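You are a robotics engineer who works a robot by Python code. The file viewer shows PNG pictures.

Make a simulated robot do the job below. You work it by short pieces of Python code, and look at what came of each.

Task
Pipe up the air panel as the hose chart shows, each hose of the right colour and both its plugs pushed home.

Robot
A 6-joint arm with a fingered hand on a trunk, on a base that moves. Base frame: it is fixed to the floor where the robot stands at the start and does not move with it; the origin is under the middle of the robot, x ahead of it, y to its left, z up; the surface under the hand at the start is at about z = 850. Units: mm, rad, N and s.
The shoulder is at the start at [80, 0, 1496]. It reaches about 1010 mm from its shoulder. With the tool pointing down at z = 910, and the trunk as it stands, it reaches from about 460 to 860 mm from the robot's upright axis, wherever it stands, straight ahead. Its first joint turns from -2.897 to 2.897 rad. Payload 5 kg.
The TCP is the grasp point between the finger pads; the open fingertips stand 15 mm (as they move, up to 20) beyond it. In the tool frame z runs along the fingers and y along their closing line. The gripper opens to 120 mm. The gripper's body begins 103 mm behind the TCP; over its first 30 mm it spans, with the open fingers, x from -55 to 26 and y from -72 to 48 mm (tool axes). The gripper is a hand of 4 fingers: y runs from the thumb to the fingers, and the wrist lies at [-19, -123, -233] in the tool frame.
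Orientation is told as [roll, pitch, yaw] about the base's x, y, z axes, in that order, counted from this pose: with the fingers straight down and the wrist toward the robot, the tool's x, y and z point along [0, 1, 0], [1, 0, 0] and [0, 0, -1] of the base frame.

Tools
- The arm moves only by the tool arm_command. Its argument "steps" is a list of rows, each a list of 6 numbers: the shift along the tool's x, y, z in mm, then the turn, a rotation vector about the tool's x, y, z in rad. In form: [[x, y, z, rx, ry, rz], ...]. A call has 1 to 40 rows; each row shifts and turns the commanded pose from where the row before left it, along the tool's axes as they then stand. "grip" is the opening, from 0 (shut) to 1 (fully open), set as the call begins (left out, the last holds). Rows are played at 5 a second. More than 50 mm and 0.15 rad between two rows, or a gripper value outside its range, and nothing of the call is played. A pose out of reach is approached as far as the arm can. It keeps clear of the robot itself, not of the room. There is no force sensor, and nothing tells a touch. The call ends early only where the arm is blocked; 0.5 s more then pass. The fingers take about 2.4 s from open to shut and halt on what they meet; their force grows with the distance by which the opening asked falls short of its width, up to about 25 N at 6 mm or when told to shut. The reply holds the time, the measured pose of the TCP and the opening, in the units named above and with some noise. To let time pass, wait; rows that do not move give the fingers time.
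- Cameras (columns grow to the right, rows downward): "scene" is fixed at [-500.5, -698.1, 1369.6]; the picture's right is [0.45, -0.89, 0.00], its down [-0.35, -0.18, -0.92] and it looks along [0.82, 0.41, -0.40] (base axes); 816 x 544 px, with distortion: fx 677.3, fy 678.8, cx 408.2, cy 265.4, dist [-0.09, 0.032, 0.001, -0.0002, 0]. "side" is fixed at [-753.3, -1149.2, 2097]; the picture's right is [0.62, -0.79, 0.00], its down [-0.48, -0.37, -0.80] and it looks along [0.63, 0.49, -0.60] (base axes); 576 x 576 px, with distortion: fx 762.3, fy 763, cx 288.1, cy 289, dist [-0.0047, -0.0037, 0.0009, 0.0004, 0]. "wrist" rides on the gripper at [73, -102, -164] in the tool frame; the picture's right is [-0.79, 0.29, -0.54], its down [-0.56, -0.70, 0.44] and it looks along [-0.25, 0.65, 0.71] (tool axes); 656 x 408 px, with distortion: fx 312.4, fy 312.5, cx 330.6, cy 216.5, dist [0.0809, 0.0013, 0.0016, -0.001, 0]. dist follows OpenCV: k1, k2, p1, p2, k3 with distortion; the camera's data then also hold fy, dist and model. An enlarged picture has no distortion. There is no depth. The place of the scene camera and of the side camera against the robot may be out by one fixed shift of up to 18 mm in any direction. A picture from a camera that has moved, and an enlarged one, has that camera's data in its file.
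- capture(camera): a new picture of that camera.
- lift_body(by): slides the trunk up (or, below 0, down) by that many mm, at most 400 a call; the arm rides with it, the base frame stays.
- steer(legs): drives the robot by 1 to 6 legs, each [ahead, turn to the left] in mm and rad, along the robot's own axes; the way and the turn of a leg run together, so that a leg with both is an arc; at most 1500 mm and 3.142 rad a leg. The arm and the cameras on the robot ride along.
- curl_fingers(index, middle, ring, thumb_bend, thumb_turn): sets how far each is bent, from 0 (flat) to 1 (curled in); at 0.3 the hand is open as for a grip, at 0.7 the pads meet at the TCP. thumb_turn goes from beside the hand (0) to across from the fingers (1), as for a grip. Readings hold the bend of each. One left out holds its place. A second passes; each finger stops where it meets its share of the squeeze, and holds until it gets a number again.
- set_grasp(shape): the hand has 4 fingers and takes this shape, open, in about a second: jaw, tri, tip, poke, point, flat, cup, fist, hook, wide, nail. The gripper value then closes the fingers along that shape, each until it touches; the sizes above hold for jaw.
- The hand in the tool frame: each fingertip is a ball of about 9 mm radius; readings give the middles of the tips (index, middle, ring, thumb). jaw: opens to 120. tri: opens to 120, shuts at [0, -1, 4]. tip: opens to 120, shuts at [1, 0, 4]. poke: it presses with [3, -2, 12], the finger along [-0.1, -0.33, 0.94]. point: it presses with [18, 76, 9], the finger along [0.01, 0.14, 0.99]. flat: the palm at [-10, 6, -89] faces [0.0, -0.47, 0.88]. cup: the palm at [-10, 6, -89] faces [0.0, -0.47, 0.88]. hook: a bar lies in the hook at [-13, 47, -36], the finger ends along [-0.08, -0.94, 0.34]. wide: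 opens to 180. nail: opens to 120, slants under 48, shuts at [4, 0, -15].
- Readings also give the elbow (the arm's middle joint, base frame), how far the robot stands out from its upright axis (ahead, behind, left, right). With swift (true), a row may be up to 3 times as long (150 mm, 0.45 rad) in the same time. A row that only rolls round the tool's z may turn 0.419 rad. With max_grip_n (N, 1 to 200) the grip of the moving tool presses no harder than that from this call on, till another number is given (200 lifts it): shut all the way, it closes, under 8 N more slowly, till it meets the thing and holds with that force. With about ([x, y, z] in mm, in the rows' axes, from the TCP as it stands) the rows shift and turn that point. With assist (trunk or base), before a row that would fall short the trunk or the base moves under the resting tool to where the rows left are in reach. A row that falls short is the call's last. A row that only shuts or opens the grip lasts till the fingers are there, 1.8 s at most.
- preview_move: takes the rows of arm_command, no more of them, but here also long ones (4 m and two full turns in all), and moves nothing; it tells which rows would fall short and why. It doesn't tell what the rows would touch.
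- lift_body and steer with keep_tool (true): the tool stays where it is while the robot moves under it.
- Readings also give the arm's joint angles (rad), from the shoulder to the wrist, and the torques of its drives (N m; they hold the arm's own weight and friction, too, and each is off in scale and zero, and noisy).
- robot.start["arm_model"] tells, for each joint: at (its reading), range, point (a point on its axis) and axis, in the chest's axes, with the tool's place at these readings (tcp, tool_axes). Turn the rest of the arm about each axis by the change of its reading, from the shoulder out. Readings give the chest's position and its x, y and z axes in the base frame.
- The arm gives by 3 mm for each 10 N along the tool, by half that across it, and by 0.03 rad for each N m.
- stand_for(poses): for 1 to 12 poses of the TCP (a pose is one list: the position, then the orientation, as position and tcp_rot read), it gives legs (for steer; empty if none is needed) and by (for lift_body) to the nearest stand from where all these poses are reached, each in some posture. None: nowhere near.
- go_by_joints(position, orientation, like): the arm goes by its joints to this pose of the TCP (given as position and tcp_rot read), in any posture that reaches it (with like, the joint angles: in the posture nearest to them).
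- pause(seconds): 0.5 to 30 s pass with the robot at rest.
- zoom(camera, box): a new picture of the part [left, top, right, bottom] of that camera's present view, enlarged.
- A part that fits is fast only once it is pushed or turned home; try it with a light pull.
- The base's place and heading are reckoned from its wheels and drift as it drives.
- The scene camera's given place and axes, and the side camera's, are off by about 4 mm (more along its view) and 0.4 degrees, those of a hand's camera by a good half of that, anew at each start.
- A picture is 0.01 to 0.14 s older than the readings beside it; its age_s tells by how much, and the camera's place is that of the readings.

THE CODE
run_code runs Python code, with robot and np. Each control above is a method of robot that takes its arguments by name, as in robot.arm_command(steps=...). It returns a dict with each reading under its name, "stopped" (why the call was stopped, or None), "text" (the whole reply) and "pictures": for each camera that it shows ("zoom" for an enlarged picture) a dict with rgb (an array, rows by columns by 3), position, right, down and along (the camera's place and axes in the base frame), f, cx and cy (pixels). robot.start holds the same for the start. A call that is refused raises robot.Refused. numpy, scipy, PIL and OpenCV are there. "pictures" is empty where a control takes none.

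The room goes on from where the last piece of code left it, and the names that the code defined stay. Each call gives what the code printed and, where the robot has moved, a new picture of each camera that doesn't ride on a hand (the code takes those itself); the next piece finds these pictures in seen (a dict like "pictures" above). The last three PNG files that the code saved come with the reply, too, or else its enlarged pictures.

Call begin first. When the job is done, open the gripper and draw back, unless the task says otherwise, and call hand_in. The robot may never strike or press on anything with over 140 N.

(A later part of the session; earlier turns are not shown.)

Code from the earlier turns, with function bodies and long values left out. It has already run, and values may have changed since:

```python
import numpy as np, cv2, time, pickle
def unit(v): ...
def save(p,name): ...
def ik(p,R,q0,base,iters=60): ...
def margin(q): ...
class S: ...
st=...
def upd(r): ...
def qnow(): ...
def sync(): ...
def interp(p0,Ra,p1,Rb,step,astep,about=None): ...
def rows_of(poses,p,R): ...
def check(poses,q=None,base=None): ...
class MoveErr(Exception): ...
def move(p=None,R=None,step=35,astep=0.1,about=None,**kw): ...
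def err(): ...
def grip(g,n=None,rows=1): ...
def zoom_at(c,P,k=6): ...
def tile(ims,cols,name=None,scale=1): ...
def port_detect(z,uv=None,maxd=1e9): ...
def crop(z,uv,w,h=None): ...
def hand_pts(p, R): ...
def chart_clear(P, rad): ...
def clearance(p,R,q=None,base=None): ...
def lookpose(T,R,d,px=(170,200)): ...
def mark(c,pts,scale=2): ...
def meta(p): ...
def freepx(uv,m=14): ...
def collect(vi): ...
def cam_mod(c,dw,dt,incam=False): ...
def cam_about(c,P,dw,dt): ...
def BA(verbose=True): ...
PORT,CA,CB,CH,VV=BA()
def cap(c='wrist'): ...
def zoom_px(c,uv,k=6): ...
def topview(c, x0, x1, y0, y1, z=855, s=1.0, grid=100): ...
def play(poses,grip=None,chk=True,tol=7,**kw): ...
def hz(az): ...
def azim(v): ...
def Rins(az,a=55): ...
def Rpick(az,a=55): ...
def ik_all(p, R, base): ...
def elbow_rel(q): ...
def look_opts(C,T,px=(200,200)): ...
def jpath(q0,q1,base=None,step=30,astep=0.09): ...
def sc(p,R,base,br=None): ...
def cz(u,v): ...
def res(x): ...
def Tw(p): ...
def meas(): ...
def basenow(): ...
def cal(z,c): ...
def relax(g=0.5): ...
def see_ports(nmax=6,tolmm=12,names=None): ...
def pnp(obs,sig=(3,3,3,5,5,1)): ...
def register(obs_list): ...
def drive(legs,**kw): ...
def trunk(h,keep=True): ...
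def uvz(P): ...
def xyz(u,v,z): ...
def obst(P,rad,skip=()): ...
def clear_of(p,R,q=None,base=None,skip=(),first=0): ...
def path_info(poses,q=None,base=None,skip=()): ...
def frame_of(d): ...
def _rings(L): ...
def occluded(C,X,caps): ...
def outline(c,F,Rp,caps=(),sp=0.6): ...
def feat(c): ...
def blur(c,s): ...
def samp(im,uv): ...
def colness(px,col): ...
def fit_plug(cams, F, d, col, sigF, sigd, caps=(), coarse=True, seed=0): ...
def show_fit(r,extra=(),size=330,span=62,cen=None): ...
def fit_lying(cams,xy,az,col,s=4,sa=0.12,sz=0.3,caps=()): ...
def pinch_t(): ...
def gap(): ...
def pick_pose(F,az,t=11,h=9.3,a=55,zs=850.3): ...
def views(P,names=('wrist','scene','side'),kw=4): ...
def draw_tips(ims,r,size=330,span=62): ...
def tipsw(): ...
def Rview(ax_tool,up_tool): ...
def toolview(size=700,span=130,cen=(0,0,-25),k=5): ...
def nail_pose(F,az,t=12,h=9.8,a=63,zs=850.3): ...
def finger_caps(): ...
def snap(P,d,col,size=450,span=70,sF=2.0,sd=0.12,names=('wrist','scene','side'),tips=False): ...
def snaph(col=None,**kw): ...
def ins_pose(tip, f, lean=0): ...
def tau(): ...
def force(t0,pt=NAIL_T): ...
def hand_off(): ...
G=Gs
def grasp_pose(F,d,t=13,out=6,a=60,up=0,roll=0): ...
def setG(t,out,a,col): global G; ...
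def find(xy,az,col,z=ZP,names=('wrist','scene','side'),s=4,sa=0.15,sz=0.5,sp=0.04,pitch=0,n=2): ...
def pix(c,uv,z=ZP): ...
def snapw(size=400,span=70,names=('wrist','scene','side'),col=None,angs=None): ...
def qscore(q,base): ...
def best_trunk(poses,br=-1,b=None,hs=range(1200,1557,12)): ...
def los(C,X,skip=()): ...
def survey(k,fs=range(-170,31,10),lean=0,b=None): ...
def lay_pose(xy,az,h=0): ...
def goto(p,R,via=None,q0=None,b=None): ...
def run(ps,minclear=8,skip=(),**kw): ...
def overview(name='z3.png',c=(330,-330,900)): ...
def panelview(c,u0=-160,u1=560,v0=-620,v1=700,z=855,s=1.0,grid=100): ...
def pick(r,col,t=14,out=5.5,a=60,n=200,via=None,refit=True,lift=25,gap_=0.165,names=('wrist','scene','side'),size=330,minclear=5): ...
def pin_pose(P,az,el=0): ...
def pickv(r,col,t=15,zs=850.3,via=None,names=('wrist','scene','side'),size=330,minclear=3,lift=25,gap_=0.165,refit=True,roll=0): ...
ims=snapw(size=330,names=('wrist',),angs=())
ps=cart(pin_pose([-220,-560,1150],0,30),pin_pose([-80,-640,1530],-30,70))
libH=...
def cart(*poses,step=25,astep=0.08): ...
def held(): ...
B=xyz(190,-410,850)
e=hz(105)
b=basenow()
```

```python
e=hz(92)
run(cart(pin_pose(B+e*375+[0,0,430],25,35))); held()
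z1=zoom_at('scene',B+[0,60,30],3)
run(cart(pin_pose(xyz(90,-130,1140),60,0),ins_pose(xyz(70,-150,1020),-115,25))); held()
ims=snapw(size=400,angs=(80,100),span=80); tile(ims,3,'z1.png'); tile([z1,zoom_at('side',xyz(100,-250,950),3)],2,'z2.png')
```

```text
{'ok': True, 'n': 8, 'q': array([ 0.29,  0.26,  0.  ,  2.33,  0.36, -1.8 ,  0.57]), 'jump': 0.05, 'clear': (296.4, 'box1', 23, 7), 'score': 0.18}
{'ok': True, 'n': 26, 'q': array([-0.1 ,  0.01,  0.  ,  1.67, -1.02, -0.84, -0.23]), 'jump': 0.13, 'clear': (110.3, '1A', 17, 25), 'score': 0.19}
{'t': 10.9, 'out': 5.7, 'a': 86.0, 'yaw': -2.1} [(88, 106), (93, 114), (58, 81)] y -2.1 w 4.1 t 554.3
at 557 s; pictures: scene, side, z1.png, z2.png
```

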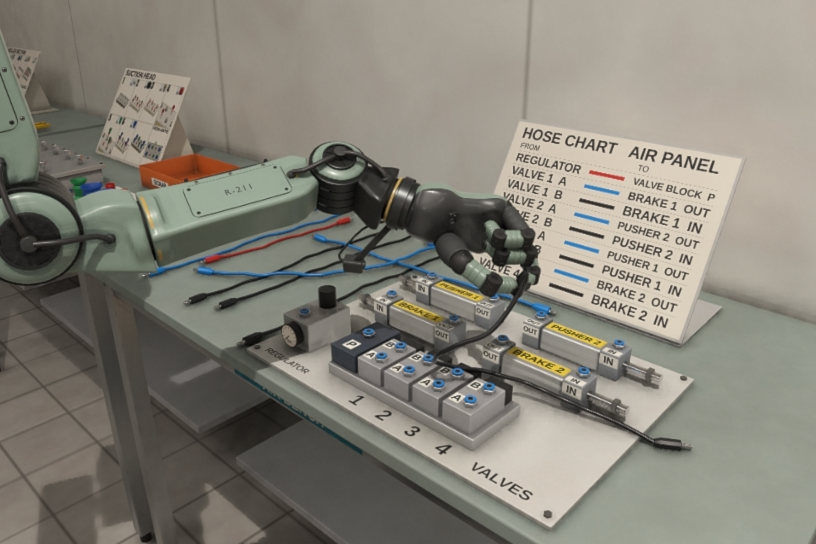

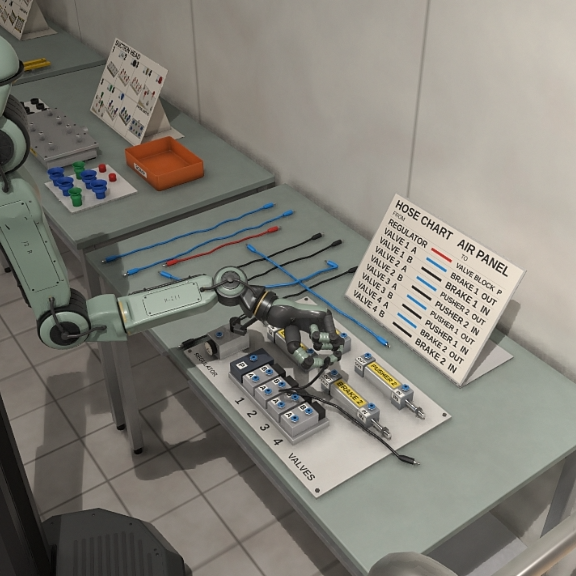

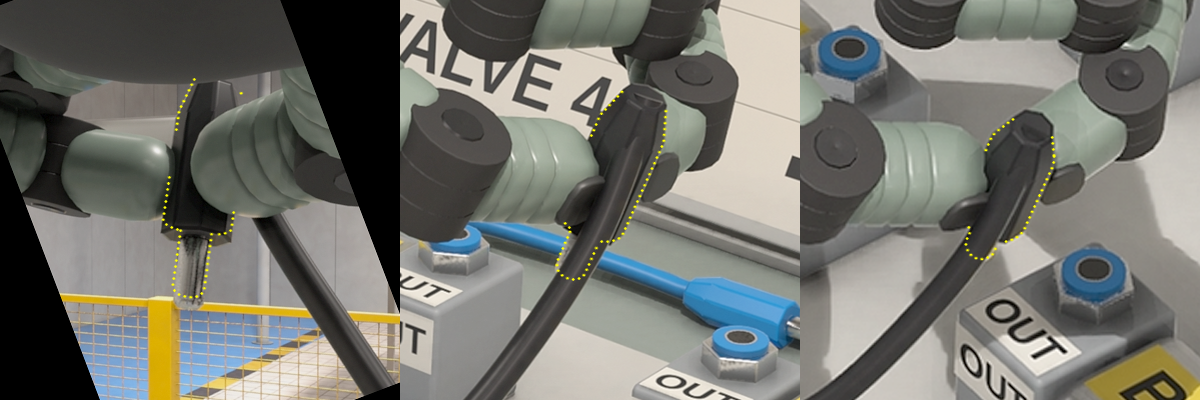

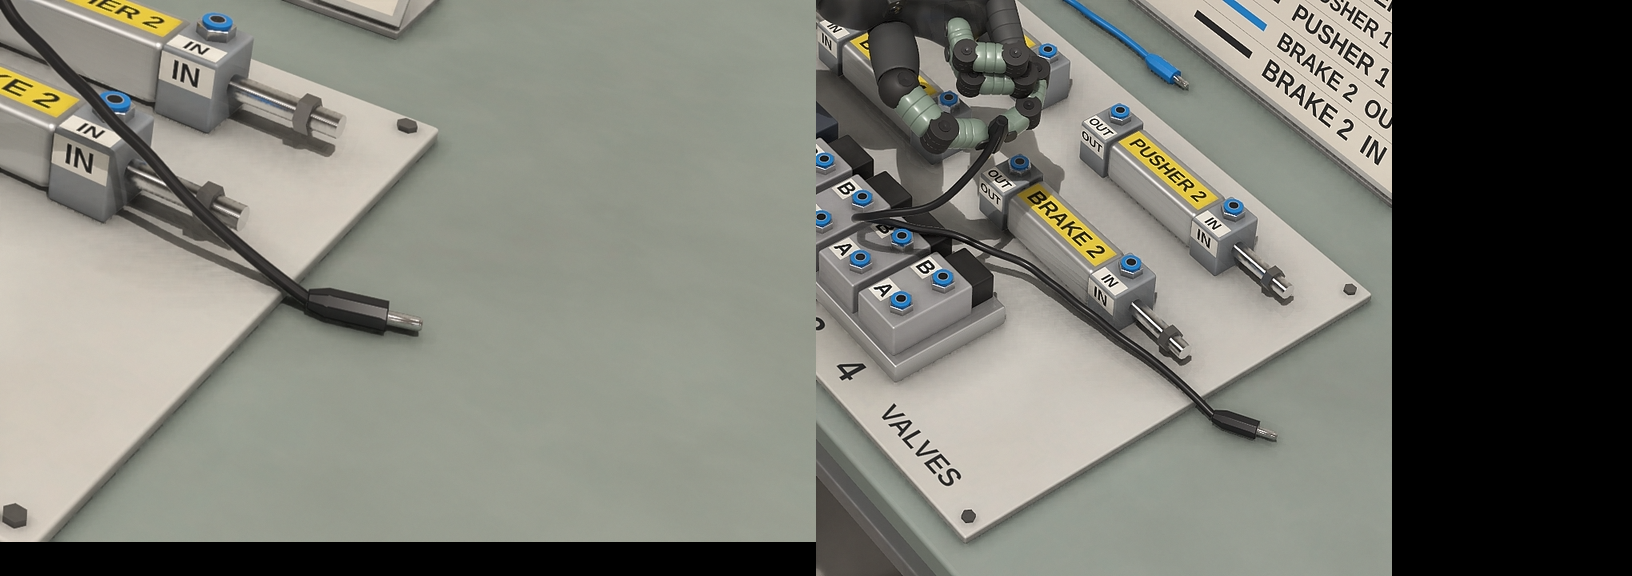

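```python
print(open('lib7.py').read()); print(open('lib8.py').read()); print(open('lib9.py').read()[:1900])
import inspect
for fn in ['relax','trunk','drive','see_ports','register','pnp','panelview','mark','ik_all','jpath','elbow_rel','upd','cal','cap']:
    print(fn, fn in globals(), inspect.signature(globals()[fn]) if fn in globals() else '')
print(st.r['text'])
overview()
```

```text
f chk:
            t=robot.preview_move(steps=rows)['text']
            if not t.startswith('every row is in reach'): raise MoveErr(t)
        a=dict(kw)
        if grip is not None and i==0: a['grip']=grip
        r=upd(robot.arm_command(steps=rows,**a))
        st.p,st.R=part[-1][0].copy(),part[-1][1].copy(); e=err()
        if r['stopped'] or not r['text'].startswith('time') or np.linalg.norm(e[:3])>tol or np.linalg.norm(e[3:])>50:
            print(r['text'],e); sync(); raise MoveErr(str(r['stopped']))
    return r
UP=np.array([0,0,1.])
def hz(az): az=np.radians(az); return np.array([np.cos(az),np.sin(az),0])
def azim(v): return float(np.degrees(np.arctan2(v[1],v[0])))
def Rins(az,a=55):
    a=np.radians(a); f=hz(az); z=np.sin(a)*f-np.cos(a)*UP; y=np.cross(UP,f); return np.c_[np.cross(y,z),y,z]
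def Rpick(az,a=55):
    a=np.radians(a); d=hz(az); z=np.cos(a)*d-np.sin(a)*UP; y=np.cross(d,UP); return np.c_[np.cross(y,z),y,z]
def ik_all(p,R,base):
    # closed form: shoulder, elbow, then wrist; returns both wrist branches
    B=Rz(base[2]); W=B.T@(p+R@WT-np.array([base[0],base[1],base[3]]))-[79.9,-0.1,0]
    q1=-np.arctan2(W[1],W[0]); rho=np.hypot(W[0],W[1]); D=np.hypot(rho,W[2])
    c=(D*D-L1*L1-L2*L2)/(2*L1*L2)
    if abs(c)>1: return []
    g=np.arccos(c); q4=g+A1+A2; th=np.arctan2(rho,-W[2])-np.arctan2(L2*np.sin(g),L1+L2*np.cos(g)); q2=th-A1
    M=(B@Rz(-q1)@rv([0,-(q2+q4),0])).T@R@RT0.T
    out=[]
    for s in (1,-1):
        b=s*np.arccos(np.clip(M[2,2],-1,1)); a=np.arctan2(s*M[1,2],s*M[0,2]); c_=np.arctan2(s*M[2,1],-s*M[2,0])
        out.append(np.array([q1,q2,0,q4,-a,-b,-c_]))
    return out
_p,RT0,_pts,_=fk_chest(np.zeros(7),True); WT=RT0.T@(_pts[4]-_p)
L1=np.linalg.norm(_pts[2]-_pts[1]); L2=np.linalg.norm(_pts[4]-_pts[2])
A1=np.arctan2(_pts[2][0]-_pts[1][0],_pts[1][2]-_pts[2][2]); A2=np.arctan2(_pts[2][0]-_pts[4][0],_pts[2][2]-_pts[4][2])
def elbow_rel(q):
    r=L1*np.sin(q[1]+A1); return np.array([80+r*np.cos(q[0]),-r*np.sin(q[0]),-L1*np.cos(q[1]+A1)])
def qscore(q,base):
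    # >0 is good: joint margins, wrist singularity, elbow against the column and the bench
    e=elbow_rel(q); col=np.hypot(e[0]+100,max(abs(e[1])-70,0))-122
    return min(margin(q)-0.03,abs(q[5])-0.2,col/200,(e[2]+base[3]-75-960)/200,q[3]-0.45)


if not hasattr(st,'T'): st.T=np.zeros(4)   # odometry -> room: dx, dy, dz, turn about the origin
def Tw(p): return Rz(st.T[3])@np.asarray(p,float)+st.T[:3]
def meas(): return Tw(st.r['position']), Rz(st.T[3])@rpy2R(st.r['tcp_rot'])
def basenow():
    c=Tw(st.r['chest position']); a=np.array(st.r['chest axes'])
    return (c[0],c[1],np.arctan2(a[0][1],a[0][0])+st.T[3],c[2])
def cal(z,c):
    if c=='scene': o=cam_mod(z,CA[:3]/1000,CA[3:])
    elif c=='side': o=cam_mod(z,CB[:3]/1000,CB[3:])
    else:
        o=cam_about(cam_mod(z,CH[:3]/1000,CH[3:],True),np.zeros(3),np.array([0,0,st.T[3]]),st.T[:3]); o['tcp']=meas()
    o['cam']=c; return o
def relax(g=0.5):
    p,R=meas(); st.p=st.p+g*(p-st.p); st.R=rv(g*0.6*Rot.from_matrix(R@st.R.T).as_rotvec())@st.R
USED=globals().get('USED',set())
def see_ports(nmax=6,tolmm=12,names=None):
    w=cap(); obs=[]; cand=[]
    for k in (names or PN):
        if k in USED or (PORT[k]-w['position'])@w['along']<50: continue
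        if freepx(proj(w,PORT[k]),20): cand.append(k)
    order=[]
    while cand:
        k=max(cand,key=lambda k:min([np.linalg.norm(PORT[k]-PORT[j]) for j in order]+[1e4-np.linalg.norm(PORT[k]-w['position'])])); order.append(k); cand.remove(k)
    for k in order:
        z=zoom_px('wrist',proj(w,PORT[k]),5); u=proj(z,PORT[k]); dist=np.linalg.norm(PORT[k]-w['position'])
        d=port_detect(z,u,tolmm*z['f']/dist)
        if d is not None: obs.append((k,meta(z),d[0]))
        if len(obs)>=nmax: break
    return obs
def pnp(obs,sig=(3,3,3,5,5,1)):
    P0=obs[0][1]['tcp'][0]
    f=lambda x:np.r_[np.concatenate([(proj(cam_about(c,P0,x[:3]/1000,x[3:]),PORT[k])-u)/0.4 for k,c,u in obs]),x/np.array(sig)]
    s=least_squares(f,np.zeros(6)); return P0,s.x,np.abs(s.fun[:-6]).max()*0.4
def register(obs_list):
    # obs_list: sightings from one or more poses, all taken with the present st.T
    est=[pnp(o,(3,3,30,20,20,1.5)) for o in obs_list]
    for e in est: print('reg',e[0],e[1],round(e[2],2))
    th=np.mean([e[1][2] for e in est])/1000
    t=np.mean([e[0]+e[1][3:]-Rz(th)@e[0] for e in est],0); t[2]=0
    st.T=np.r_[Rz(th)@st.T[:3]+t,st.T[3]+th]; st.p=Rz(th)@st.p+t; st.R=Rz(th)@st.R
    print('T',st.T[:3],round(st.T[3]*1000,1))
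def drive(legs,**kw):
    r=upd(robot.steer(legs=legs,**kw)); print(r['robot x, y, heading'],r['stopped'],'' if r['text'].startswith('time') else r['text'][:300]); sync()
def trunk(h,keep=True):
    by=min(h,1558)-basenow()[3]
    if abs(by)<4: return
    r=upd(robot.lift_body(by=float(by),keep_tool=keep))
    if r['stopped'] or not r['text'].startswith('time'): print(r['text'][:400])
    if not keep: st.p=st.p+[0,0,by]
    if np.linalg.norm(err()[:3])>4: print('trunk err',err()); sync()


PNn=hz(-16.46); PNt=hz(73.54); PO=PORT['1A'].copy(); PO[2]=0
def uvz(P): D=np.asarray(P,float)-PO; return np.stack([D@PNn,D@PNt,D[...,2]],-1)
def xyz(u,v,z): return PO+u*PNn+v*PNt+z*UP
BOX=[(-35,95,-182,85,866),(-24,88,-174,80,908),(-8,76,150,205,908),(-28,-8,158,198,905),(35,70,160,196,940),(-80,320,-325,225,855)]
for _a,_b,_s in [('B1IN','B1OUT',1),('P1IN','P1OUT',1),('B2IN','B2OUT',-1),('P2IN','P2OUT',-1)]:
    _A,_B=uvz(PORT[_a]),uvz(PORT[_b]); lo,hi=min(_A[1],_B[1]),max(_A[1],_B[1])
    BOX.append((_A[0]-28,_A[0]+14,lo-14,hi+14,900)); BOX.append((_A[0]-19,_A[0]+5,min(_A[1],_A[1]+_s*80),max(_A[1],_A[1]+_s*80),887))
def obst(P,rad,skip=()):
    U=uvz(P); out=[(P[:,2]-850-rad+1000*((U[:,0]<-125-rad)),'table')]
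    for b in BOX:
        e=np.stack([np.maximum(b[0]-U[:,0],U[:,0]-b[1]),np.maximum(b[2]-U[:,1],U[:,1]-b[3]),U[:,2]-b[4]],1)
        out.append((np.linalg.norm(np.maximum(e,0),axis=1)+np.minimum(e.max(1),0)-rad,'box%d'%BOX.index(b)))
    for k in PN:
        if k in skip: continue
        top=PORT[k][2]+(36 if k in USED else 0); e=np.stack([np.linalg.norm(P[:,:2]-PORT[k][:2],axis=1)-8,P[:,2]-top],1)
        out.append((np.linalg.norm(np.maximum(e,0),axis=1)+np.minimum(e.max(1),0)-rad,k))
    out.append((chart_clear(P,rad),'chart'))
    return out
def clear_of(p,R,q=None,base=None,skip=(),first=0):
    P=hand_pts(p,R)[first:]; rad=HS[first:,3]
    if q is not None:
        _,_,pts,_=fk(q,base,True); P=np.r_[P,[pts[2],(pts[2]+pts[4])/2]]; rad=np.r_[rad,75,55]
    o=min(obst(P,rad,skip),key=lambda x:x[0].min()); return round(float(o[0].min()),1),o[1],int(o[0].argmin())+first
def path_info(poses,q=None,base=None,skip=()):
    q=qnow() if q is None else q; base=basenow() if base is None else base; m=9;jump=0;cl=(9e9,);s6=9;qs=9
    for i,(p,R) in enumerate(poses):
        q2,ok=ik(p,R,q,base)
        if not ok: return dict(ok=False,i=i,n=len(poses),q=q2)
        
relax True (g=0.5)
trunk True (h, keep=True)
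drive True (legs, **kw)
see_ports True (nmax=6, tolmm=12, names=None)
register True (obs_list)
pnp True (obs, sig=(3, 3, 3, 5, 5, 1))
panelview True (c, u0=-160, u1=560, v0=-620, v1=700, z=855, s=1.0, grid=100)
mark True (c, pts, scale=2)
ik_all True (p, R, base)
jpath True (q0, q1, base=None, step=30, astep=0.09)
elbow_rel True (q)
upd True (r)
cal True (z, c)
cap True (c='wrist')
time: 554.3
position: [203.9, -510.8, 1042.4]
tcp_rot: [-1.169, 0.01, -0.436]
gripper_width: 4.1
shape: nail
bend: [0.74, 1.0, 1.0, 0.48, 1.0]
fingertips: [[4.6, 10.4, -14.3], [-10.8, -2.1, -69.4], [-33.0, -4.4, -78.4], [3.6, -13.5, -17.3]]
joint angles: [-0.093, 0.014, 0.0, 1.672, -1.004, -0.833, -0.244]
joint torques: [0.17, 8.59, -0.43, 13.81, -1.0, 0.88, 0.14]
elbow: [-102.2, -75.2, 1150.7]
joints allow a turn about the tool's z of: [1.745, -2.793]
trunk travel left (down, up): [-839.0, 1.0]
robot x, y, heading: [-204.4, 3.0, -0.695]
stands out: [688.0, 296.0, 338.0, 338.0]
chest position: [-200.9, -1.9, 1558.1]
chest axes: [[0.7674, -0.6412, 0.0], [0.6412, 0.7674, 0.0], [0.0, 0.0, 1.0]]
at 557 s; pictures: z3.png
```

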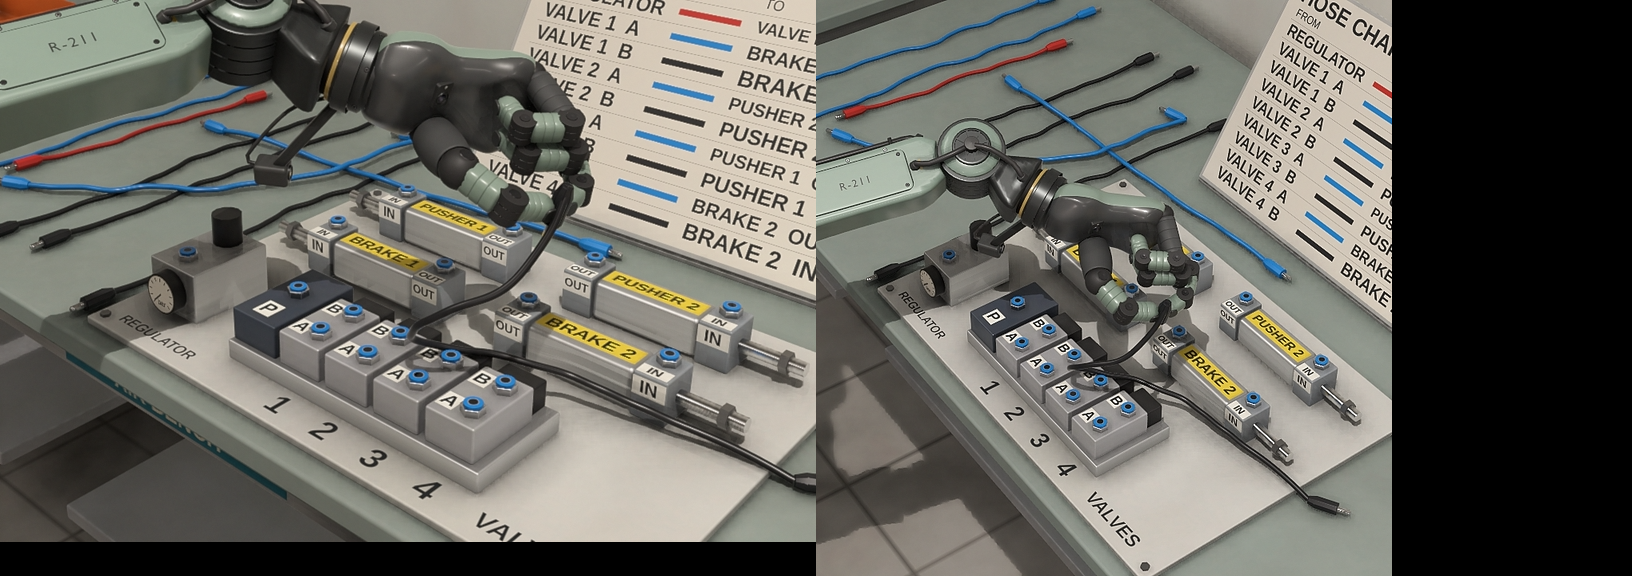

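```python
w=cap(); save(w,'z1.png')
obs=see_ports(); print([o[0] for o in obs])
if len(obs)>=2: print(pnp(obs,(3,3,30,20,20,1.5)))
ims=snapw(size=500,span=90)
tile(ims,3,'z2.png')
```

```text
['4B', 'P2IN', 'B2IN']
(array([ 204.52, -508.04, 1042.4 ]), array([-0.45,  0.75,  1.55,  0.52,  0.33,  1.03]), np.float64(0.153677104762437))
{'t': 11.4, 'out': 5.6, 'a': 85.5, 'yaw': -3.1} [(80, 110), (92, 112), (52, 82)] y -2.1 w 4.1 t 554.3
at 557 s; pictures: z1.png, z2.png
```

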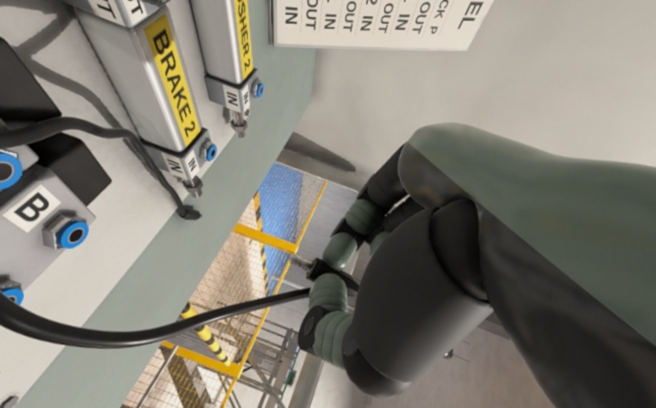

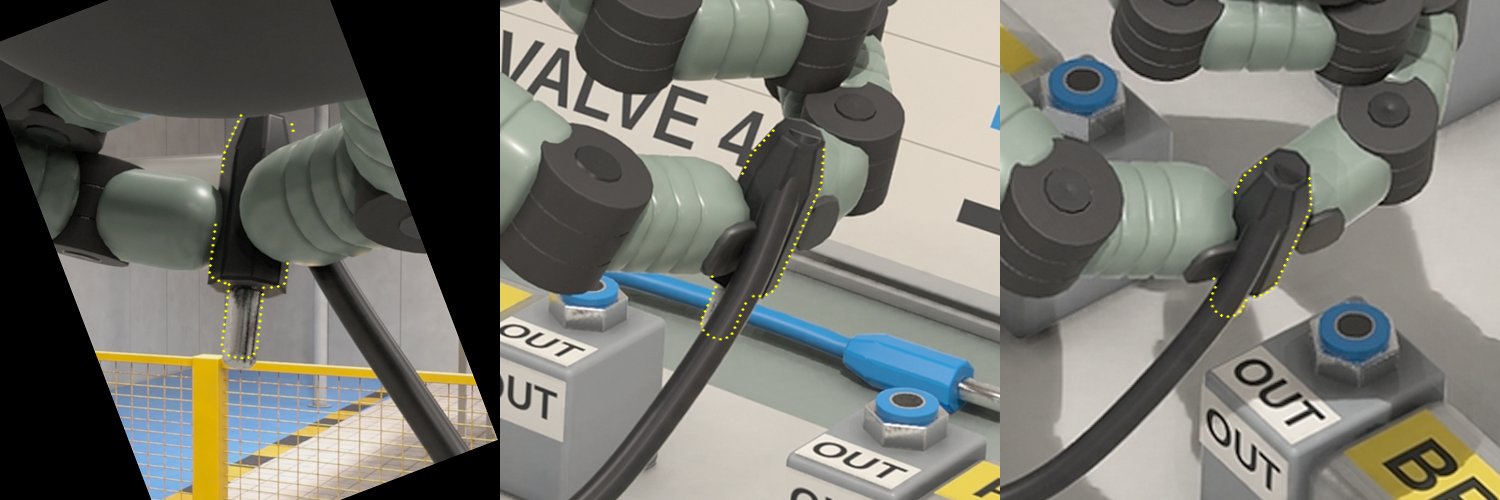

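```python
register([obs])
ps=cart(ins_pose(xyz(55,-220,1090),-115,25),ins_pose(xyz(30,-340,1040),-115,25),step=20)
print(path_info(ps))
run(ps); held(); print(st.r['gripper_width'])
overview(c=(230,-520,930))
```

```text
reg [ 204.52 -508.04 1042.4 ] [-0.45  0.75  1.55  0.52  0.33  1.03] 0.15
T [-0.97  2.24  0.  ] 4.1
{'ok': True, 'n': 13, 'q': array([ 0.36,  0.18,  0.  ,  1.57, -0.42, -0.6 , -0.76]), 'margin': 0.72, 'jump': 0.06, 'clear': (124.2, '1A', 17, 0), 'sing': 0.6, 'score': 0.4}
{'ok': True, 'n': 13, 'q': array([ 0.36,  0.18,  0.  ,  1.57, -0.42, -0.6 , -0.76]), 'jump': 0.06, 'clear': (124.2, '1A', 17, 0), 'score': 0.4}
3.8
at 560 s; pictures: scene, side, z3.png
```

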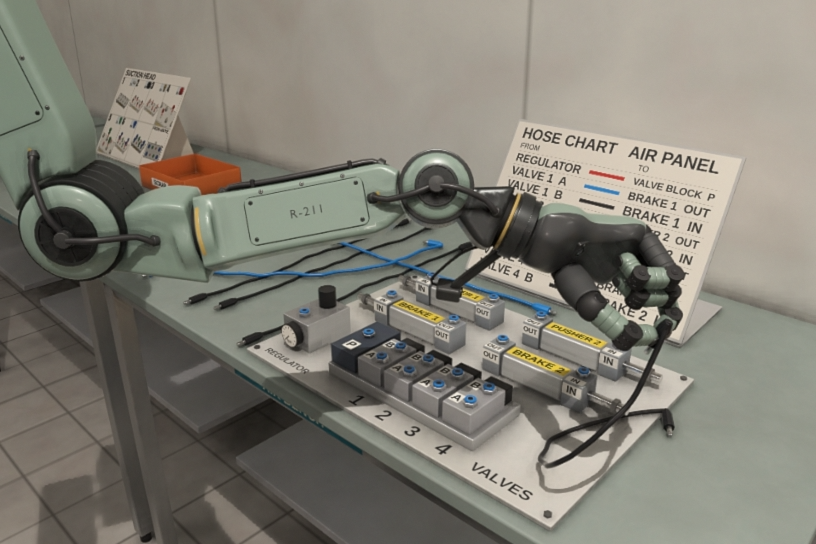

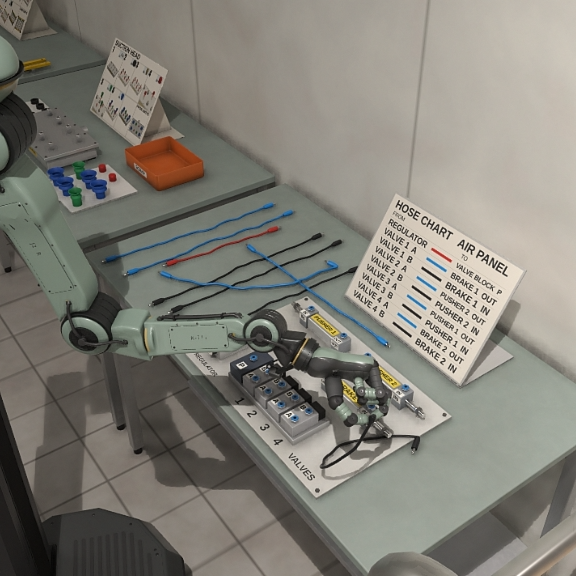

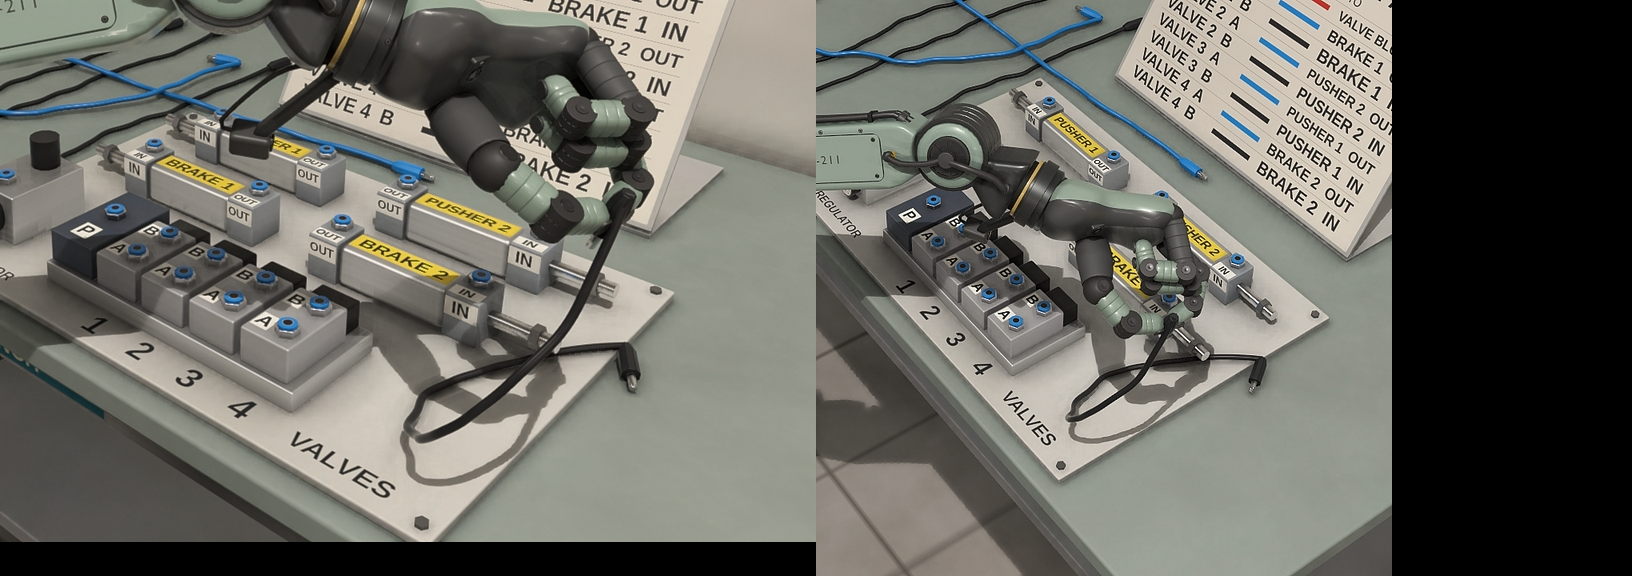

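```python
ims=snapw(size=450,span=90); tile(ims,3,'z2.png')
print(basenow())
survey('4B',range(-110,1,10),0)
survey('4B',range(-110,1,10),5)
```

```text
{'t': 11.0, 'out': 5.4, 'a': 81.5, 'yaw': -2.1} [(87, 97), (61, 113), (46, 72)] y -1.1 w 3.8 t 560.1
(np.float64(-201.16128875321618), np.float64(0.4107063995256164), np.float64(-0.6919063381611743), np.float64(1557.3))
  4B f -110 clear (2.2, '4A', 3) cam (4.0, 'box5') arm- 0.32@1272 arm+ 0.32@1272 los -5
  4B f -100 clear (0.4, '4A', 3) cam (2.7, '4A') arm- 0.22@1260 arm+ 0.22@1260 los -6
  4B f  -90 clear (0.4, '4A', 3) cam (2.3, '4A') arm- 0.16@1248 arm+ 0.00@1392 los -0
  4B f  -80 clear (0.4, '4A', 3) cam (2.5, '4A') arm- 0.15@1248 arm+ 0.04@1308 los 1
  4B f  -70 clear (1.5, '4A', 3) cam (3.6, '4A') arm- 0.18@1260 arm+ 0.18@1260 los 2
  4B f  -60 clear (5.1, '4A', 3) cam (6.0, '4A') arm- 0.26@1272 arm+ 0.26@1272 los -0
  4B f  -50 clear (5.8, '3B', 4) cam (9.4, '4A') arm- 0.38@1284 arm+ 0.38@1548 los -3
  4B f  -40 clear (4.2, '3B', 2) cam (9.5, 'box1') arm- 0.45@1260 arm+ 0.53@1548 los -3
  4B f  -30 clear (4.0, '3B', 2) cam (9.5, 'box1') arm- 0.38@1260 arm+ 0.47@1548 los 2
  4B f  -20 clear (5.0, '3A', 4) cam (9.0, 'table') arm- 0.24@1296 arm+ 0.29@1536 los 3
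  4B f  -10 clear (5.0, '3A', 4) cam (9.0, 'table') arm- 0.09@1200 arm+ 0.13@1512 los 4
  4B f    0 clear (6.1, '3A', 4) cam (9.0, 'table') arm- -0.03@1476 arm+ -0.02@1476 los 5
  4B f -110 clear (2.2, '4A', 3) cam (4.0, '4A') arm- 0.33@1296 arm+ 0.33@1296 los 2
  4B f -100 clear (1.4, '4A', 3) cam (3.1, '4A') arm- 0.23@1284 arm+ 0.21@1296 los -1
  4B f  -90 clear (1.4, '4A', 3) cam (3.1, '4A') arm- 0.18@1272 arm+ -0.04@1452 los 4
  4B f  -80 clear (1.4, '4A', 3) cam (3.6, '4A') arm- 0.17@1272 arm+ 0.06@1344 los 6
  4B f  -70 clear (3.1, '4A', 3) cam (5.2, '4A') arm- 0.20@1272 arm+ 0.20@1272 los 6
  4B f  -60 clear (7.0, '4A', 3) cam (8.0, '4A') arm- 0.29@1296 arm+ 0.29@1296 los 0
  4B f  -50 clear (8.3, '3B', 4) cam (10.1, 'box1') arm- 0.40@1308 arm+ 0.40@1308 los 0
  4B f  -40 clear (5.7, '3B', 2) cam (10.1, 'box1') arm- 0.48@1284 arm+ 0.53@1548 los 0
  4B f  -30 clear (4.9, '3B', 2) cam (10.1, 'box1') arm- 0.36@1308 arm+ 0.48@1548 los 3
  4B f  -20 clear (5.7, '3B', 2) cam (10.2, 'box1') arm- 0.22@1332 arm+ 0.31@1548 los 7
  4B f  -10 clear (7.9, '3A', 4) cam (10.3, 'box1') arm- 0.07@1356 arm+ 0.15@1524 los 7
  4B f    0 clear (8.2, '3A', 4) cam (10.3, 'box1') arm- -0.07@1368 arm+ -0.01@1488 los 8
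at 560 s; pictures: z2.png
```

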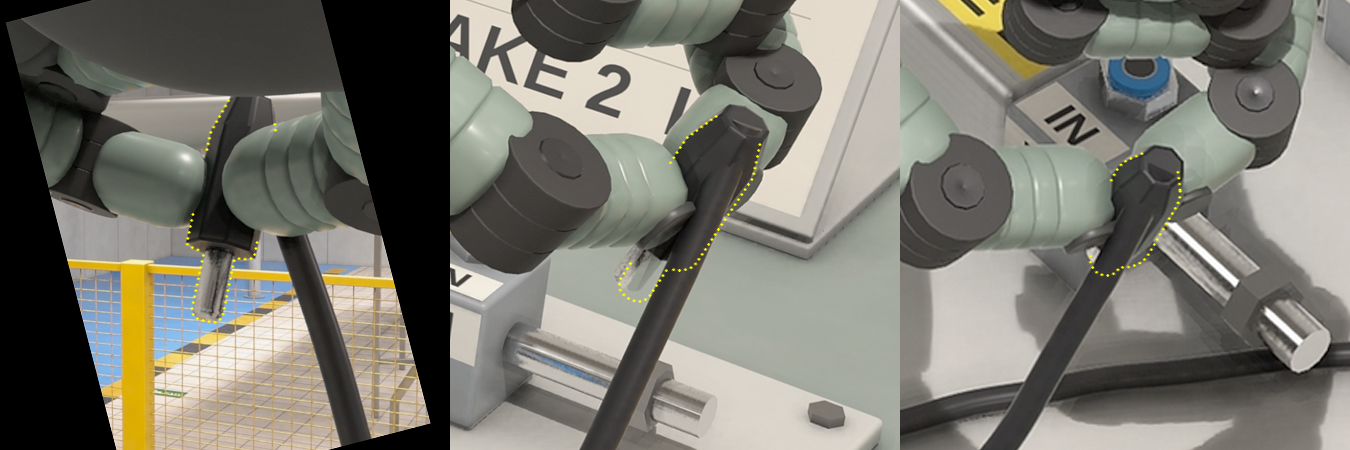

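```python
b=basenow()
for name,(p,R) in [('now',(st.p,st.R)),('mid',ins_pose(xyz(30,-230,990),-112,12)),('hov',ins_pose(PORT['4B']+[0,0,40],-112,3)),('in',ins_pose(PORT['4B']-[0,0,14],-112,3))]:
    for h in (1557,1500,1450,1400,1350,1300,1270):
        bb=(b[0],b[1],b[2],h); c=ik_all(p,R,bb)
        print(name,h,[ (np.round(q,2).tolist(),round(float(qscore(q,bb)),2)) for q in c if q[5]<0])
```

```text
now 1557 [([0.36, 0.18, 0.0, 1.57, -0.42, -0.6, -0.76], 0.4)]
now 1500 [([0.36, 0.2, 0.0, 1.71, -0.34, -0.75, -0.85], 0.55)]
now 1450 [([0.36, 0.24, 0.0, 1.81, -0.3, -0.88, -0.91], 0.53)]
now 1400 [([0.36, 0.29, 0.0, 1.9, -0.28, -1.02, -0.96], 0.46)]
now 1350 [([0.36, 0.35, 0.0, 1.97, -0.26, -1.15, -1.0], 0.37)]
now 1300 [([0.36, 0.44, 0.0, 2.02, -0.24, -1.27, -1.04], 0.26)]
now 1270 [([0.36, 0.49, 0.0, 2.04, -0.24, -1.35, -1.06], 0.2)]
mid 1557 [([0.13, -0.02, 0.0, 1.59, -1.03, -0.52, -0.23], 0.32)]
mid 1500 [([0.13, -0.02, 0.0, 1.76, -0.82, -0.62, -0.48], 0.42)]
mid 1450 [([0.13, -0.01, 0.0, 1.89, -0.7, -0.73, -0.64], 0.46)]
mid 1400 [([0.13, 0.02, 0.0, 2.01, -0.61, -0.85, -0.76], 0.53)]
mid 1350 [([0.13, 0.08, 0.0, 2.1, -0.54, -0.97, -0.87], 0.43)]
mid 1300 [([0.13, 0.15, 0.0, 2.19, -0.5, -1.11, -0.95], 0.35)]
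mid 1270 [([0.13, 0.2, 0.0, 2.23, -0.48, -1.19, -1.0], 0.31)]
hov 1557 [([-0.13, -0.06, 0.0, 1.43, -1.59, -0.73, 0.3], 0.36)]
hov 1500 [([-0.13, -0.09, 0.0, 1.63, -1.4, -0.74, 0.04], 0.3)]
hov 1450 [([-0.13, -0.1, 0.0, 1.79, -1.25, -0.78, -0.16], 0.28)]
hov 1400 [([-0.13, -0.09, 0.0, 1.93, -1.12, -0.84, -0.35], 0.3)]
hov 1350 [([-0.13, -0.06, 0.0, 2.05, -1.01, -0.91, -0.52], 0.35)]
hov 1300 [([-0.13, -0.02, 0.0, 2.15, -0.92, -1.0, -0.68], 0.38)]
hov 1270 [([-0.13, 0.02, 0.0, 2.21, -0.87, -1.06, -0.76], 0.33)]
in 1557 [([-0.13, -0.0, 0.0, 1.19, -1.78, -0.75, 0.56], 0.48)]
in 1500 [([-0.13, -0.06, 0.0, 1.44, -1.58, -0.73, 0.29], 0.36)]
in 1450 [([-0.13, -0.09, 0.0, 1.62, -1.41, -0.74, 0.06], 0.3)]
in 1400 [([-0.13, -0.1, 0.0, 1.78, -1.26, -0.78, -0.15], 0.28)]
in 1350 [([-0.13, -0.09, 0.0, 1.92, -1.13, -0.83, -0.34], 0.29)]
in 1300 [([-0.13, -0.07, 0.0, 2.04, -1.02, -0.9, -0.51], 0.35)]
in 1270 [([-0.13, -0.04, 0.0, 2.1, -0.96, -0.95, -0.6], 0.4)]
at 560 s; pictures: none, as the robot has not moved
```

```python
ps=cart(ins_pose(xyz(30,-230,1000),-112,12),ins_pose(PORT['4B']+[0,0,55],-112,3),ins_pose(PORT['4B']+[0,0,25],-112,2),step=18)
run(ps,skip=('4B',)); held()
snapw(); r=G['r']; print('tip-port',r['tip']-PORT['4B'],r['d'])
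tile(show_fit(r,[PORT['4B']],size=500,span=100,cen=PORT['4B']+[0,0,28]),3,'z2.png')
overview(c=(230,-520,930))
```

```text
{'ok': True, 'n': 15, 'q': array([-0.13, -0.04,  0.  ,  1.35, -1.67, -0.74,  0.39]), 'jump': 0.11, 'clear': (13.2, 'box1', 17, 14), 'score': 0.33}
{'t': 10.0, 'out': 6.1, 'a': 84.5, 'yaw': -3.2} [(82, 104), (106, 118), (73, 100)] y -1.9 w 3.8 t 563.5
tip-port [ 0.63  0.46 24.88] [ 0.01  0.08 -1.  ]
at 564 s; pictures: scene, side, z2.png, z3.png
```

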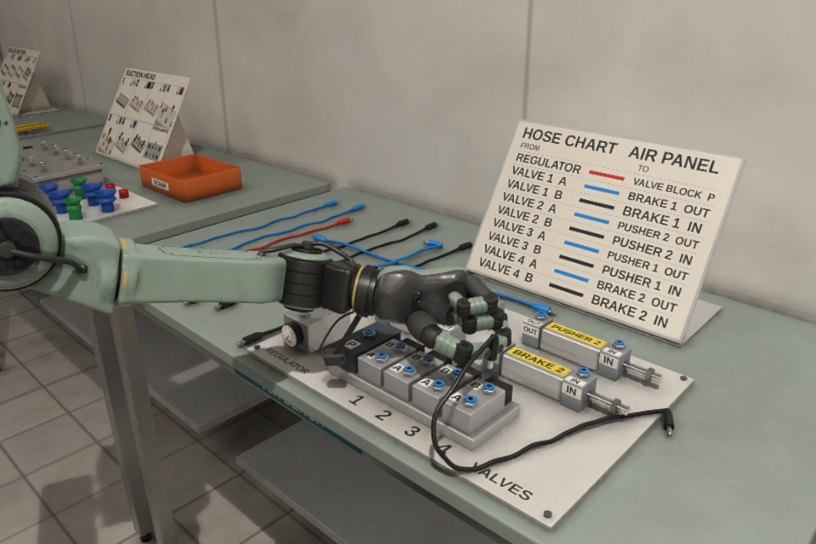

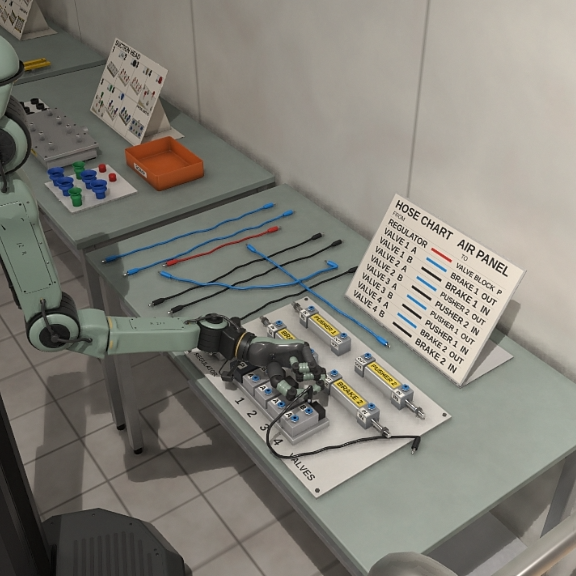

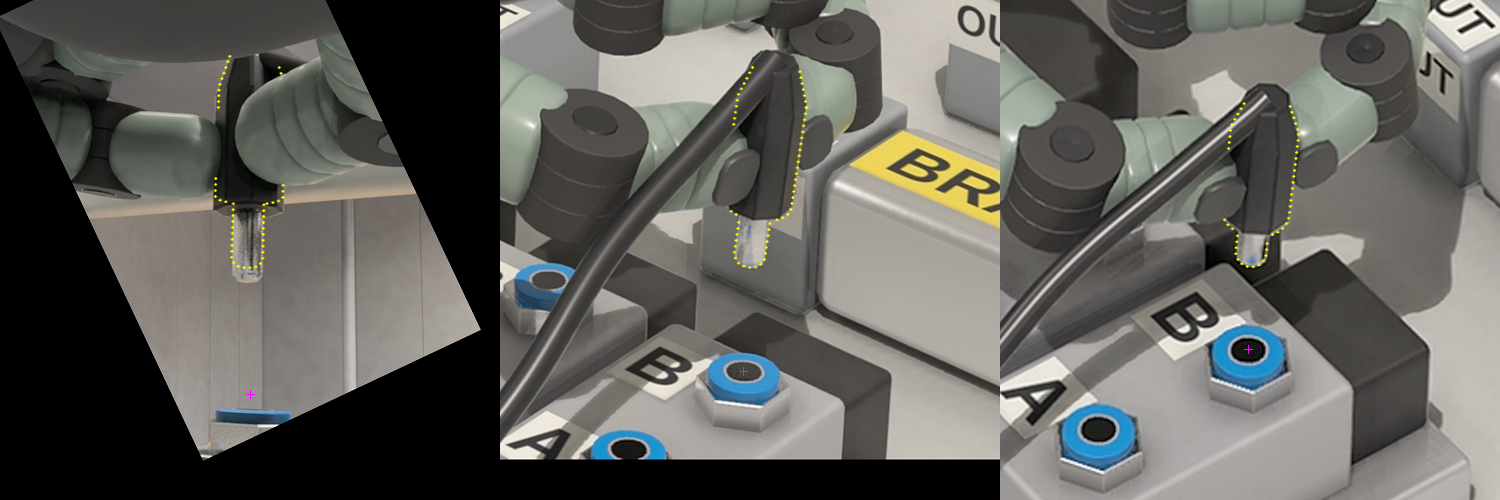

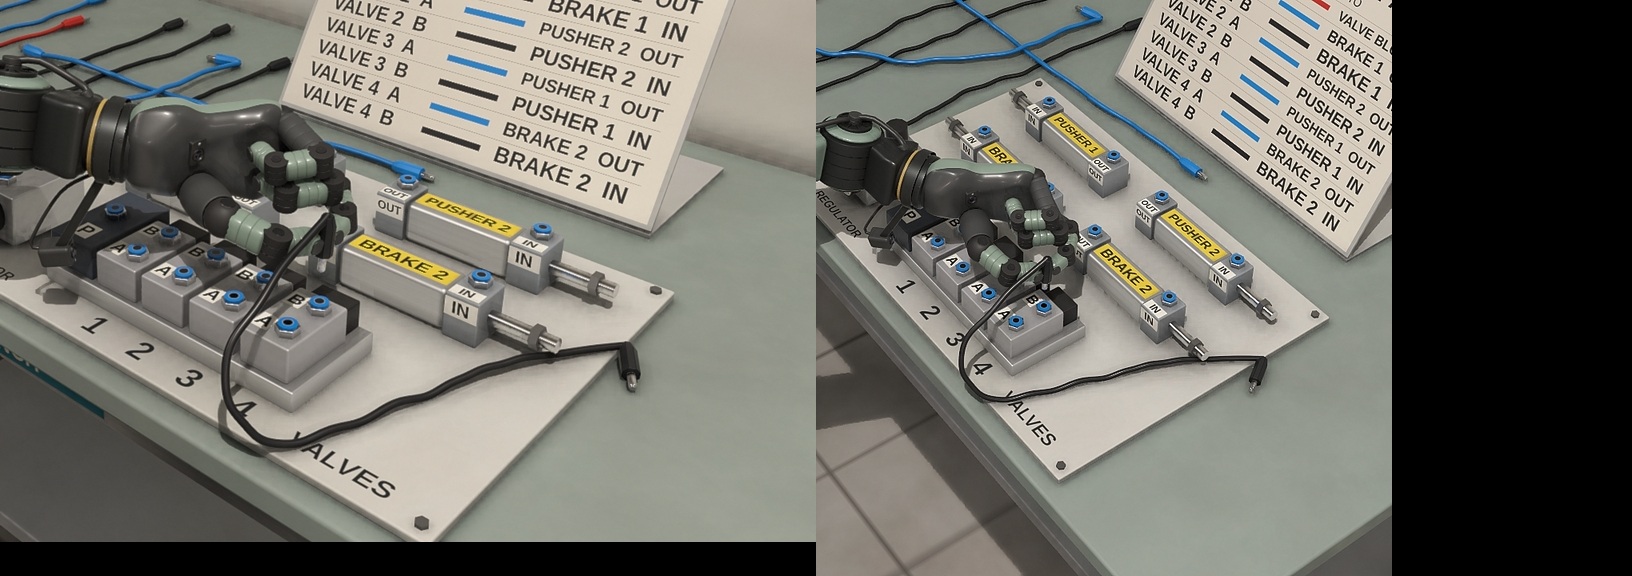

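```python
def look_ins(k,size=500,span=70,names=('wrist','scene','side'),refit=True,cen=12):
    p,R=meas(); F=p+R@G['F']; d=R@unit(G['d']); cams=views(PORT[k]+[0,0,cen],names); Rp=frame_of(d)
    r=fit_plug(cams,F,d,G['col'],np.eye(3)*1.5,Rp[:,:2]*0.08,finger_caps())
    if refit: G['F']=R.T@(r['F']-p); G['d']=R.T@r['d']; G['r']=r
    print('tip-port',r['tip']-PORT[k],'d',r['d'],r['q'],hand_off(),'w',st.r['gripper_width'])
    return r,show_fit(r,[PORT[k]],size=size,span=span,cen=PORT[k]+[0,0,cen])
move(*ins_pose(PORT['4B']+[0,0,4],-112,2),step=7,about=G['F'])
r,ims=look_ins('4B'); tile(ims,3,'z2.png'); print(err())
```

```text
tip-port [0.4  0.12 4.33] d [ 0.02  0.04 -1.  ] [(38, 108), (109, 118), (77, 102)] {'t': 12.0, 'out': 5.8, 'a': 84.6, 'yaw': -2.8} w 3.8
[-0.28 -0.28  2.2   5.8  -2.61  0.7 ]
at 565 s; pictures: scene, side, z2.png
```

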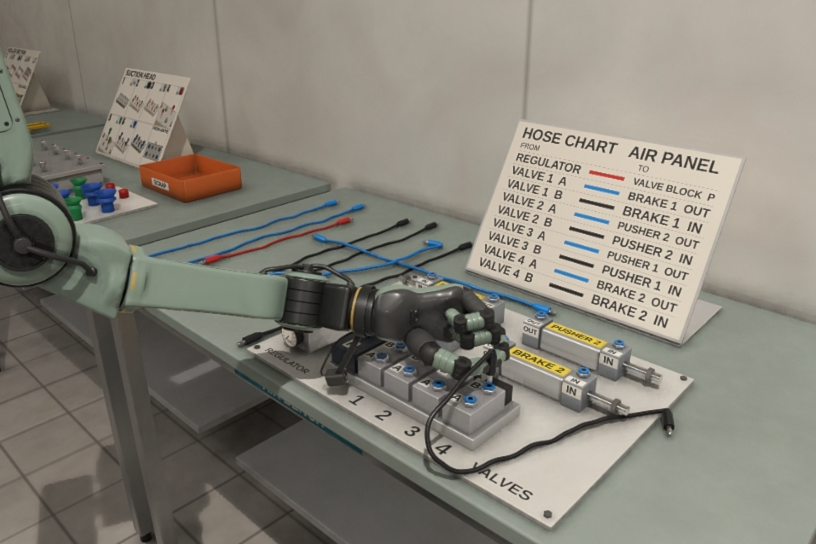

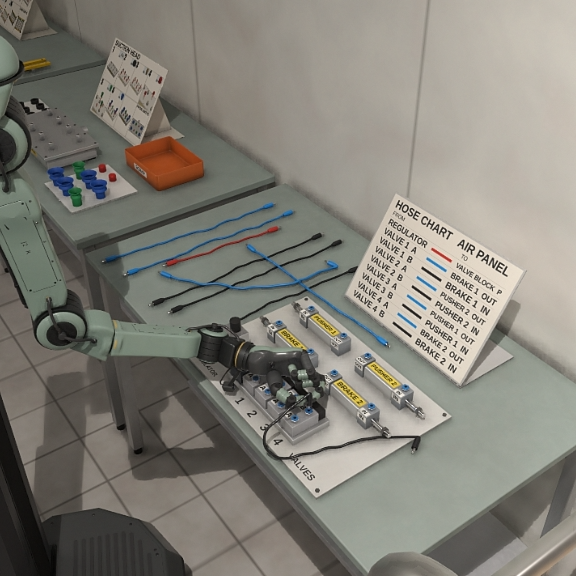

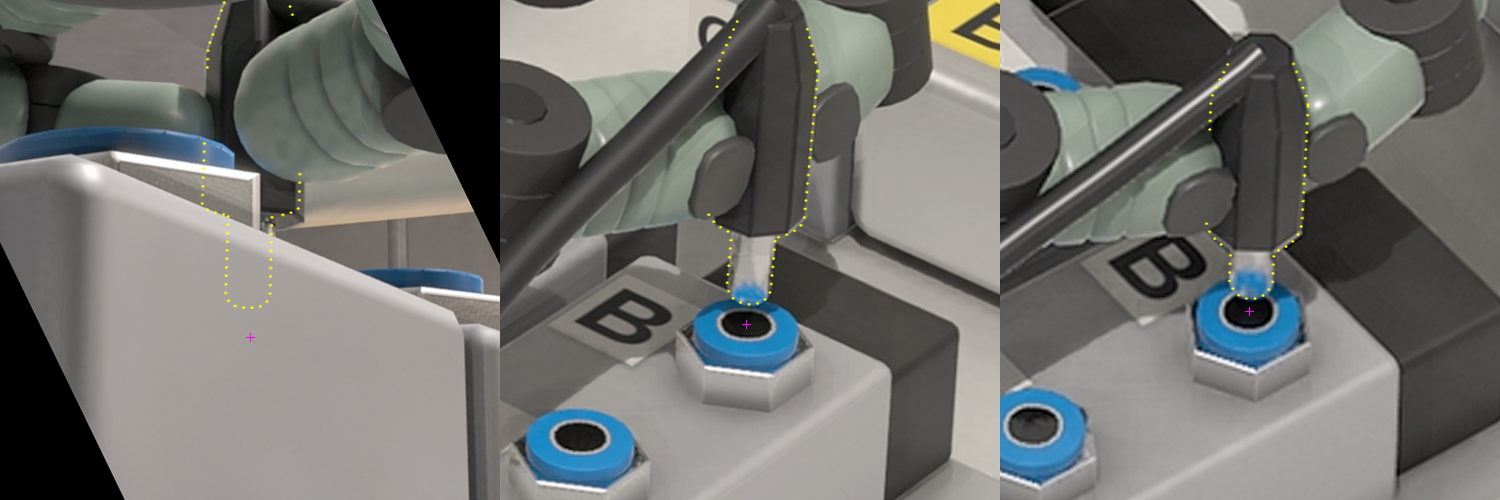

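```python
move(st.p+[-0.3,0,-1.5]); t0=tau(); z0=meas()[0][2]
for i in range(6):
    move(st.p+[0,0,-2.0]); f=force(t0); print(i,round(meas()[0][2]-z0,1),err()[:3],f,st.r['gripper_width'])
    if f[2]>6: break
r,ims=look_ins('4B',names=('scene','side'),refit=False); tile(ims,3,'z2.png')
```

```text
0 -2.3 [0.21 0.42 1.1 ] [-0.02  0.8   0.6 ] 3.8
1 -4.4 [-0.48 -0.28  1.  ] [-0.02  0.84  0.41] 3.8
2 -5.8 [-0.28 -0.38  1.6 ] [0.64 1.53 2.41] 3.9
3 -7.3 [0.01 0.72 2.1 ] [0.5  1.34 3.58] 3.9
4 -10.3 [-0.09  1.02  1.1 ] [1.61 2.57 4.17] 3.8
5 -11.6 [ 0.82 -1.38  1.8 ] [1.74 2.88 5.69] 3.8
tip-port [ 1.7   0.79 -7.52] d [ 0.05  0.07 -1.  ] [(81, 110), (65, 98)] {'t': 12.0, 'out': 5.8, 'a': 84.6, 'yaw': -2.8} w 3.8
at 569 s; pictures: scene, side, z2.png
```

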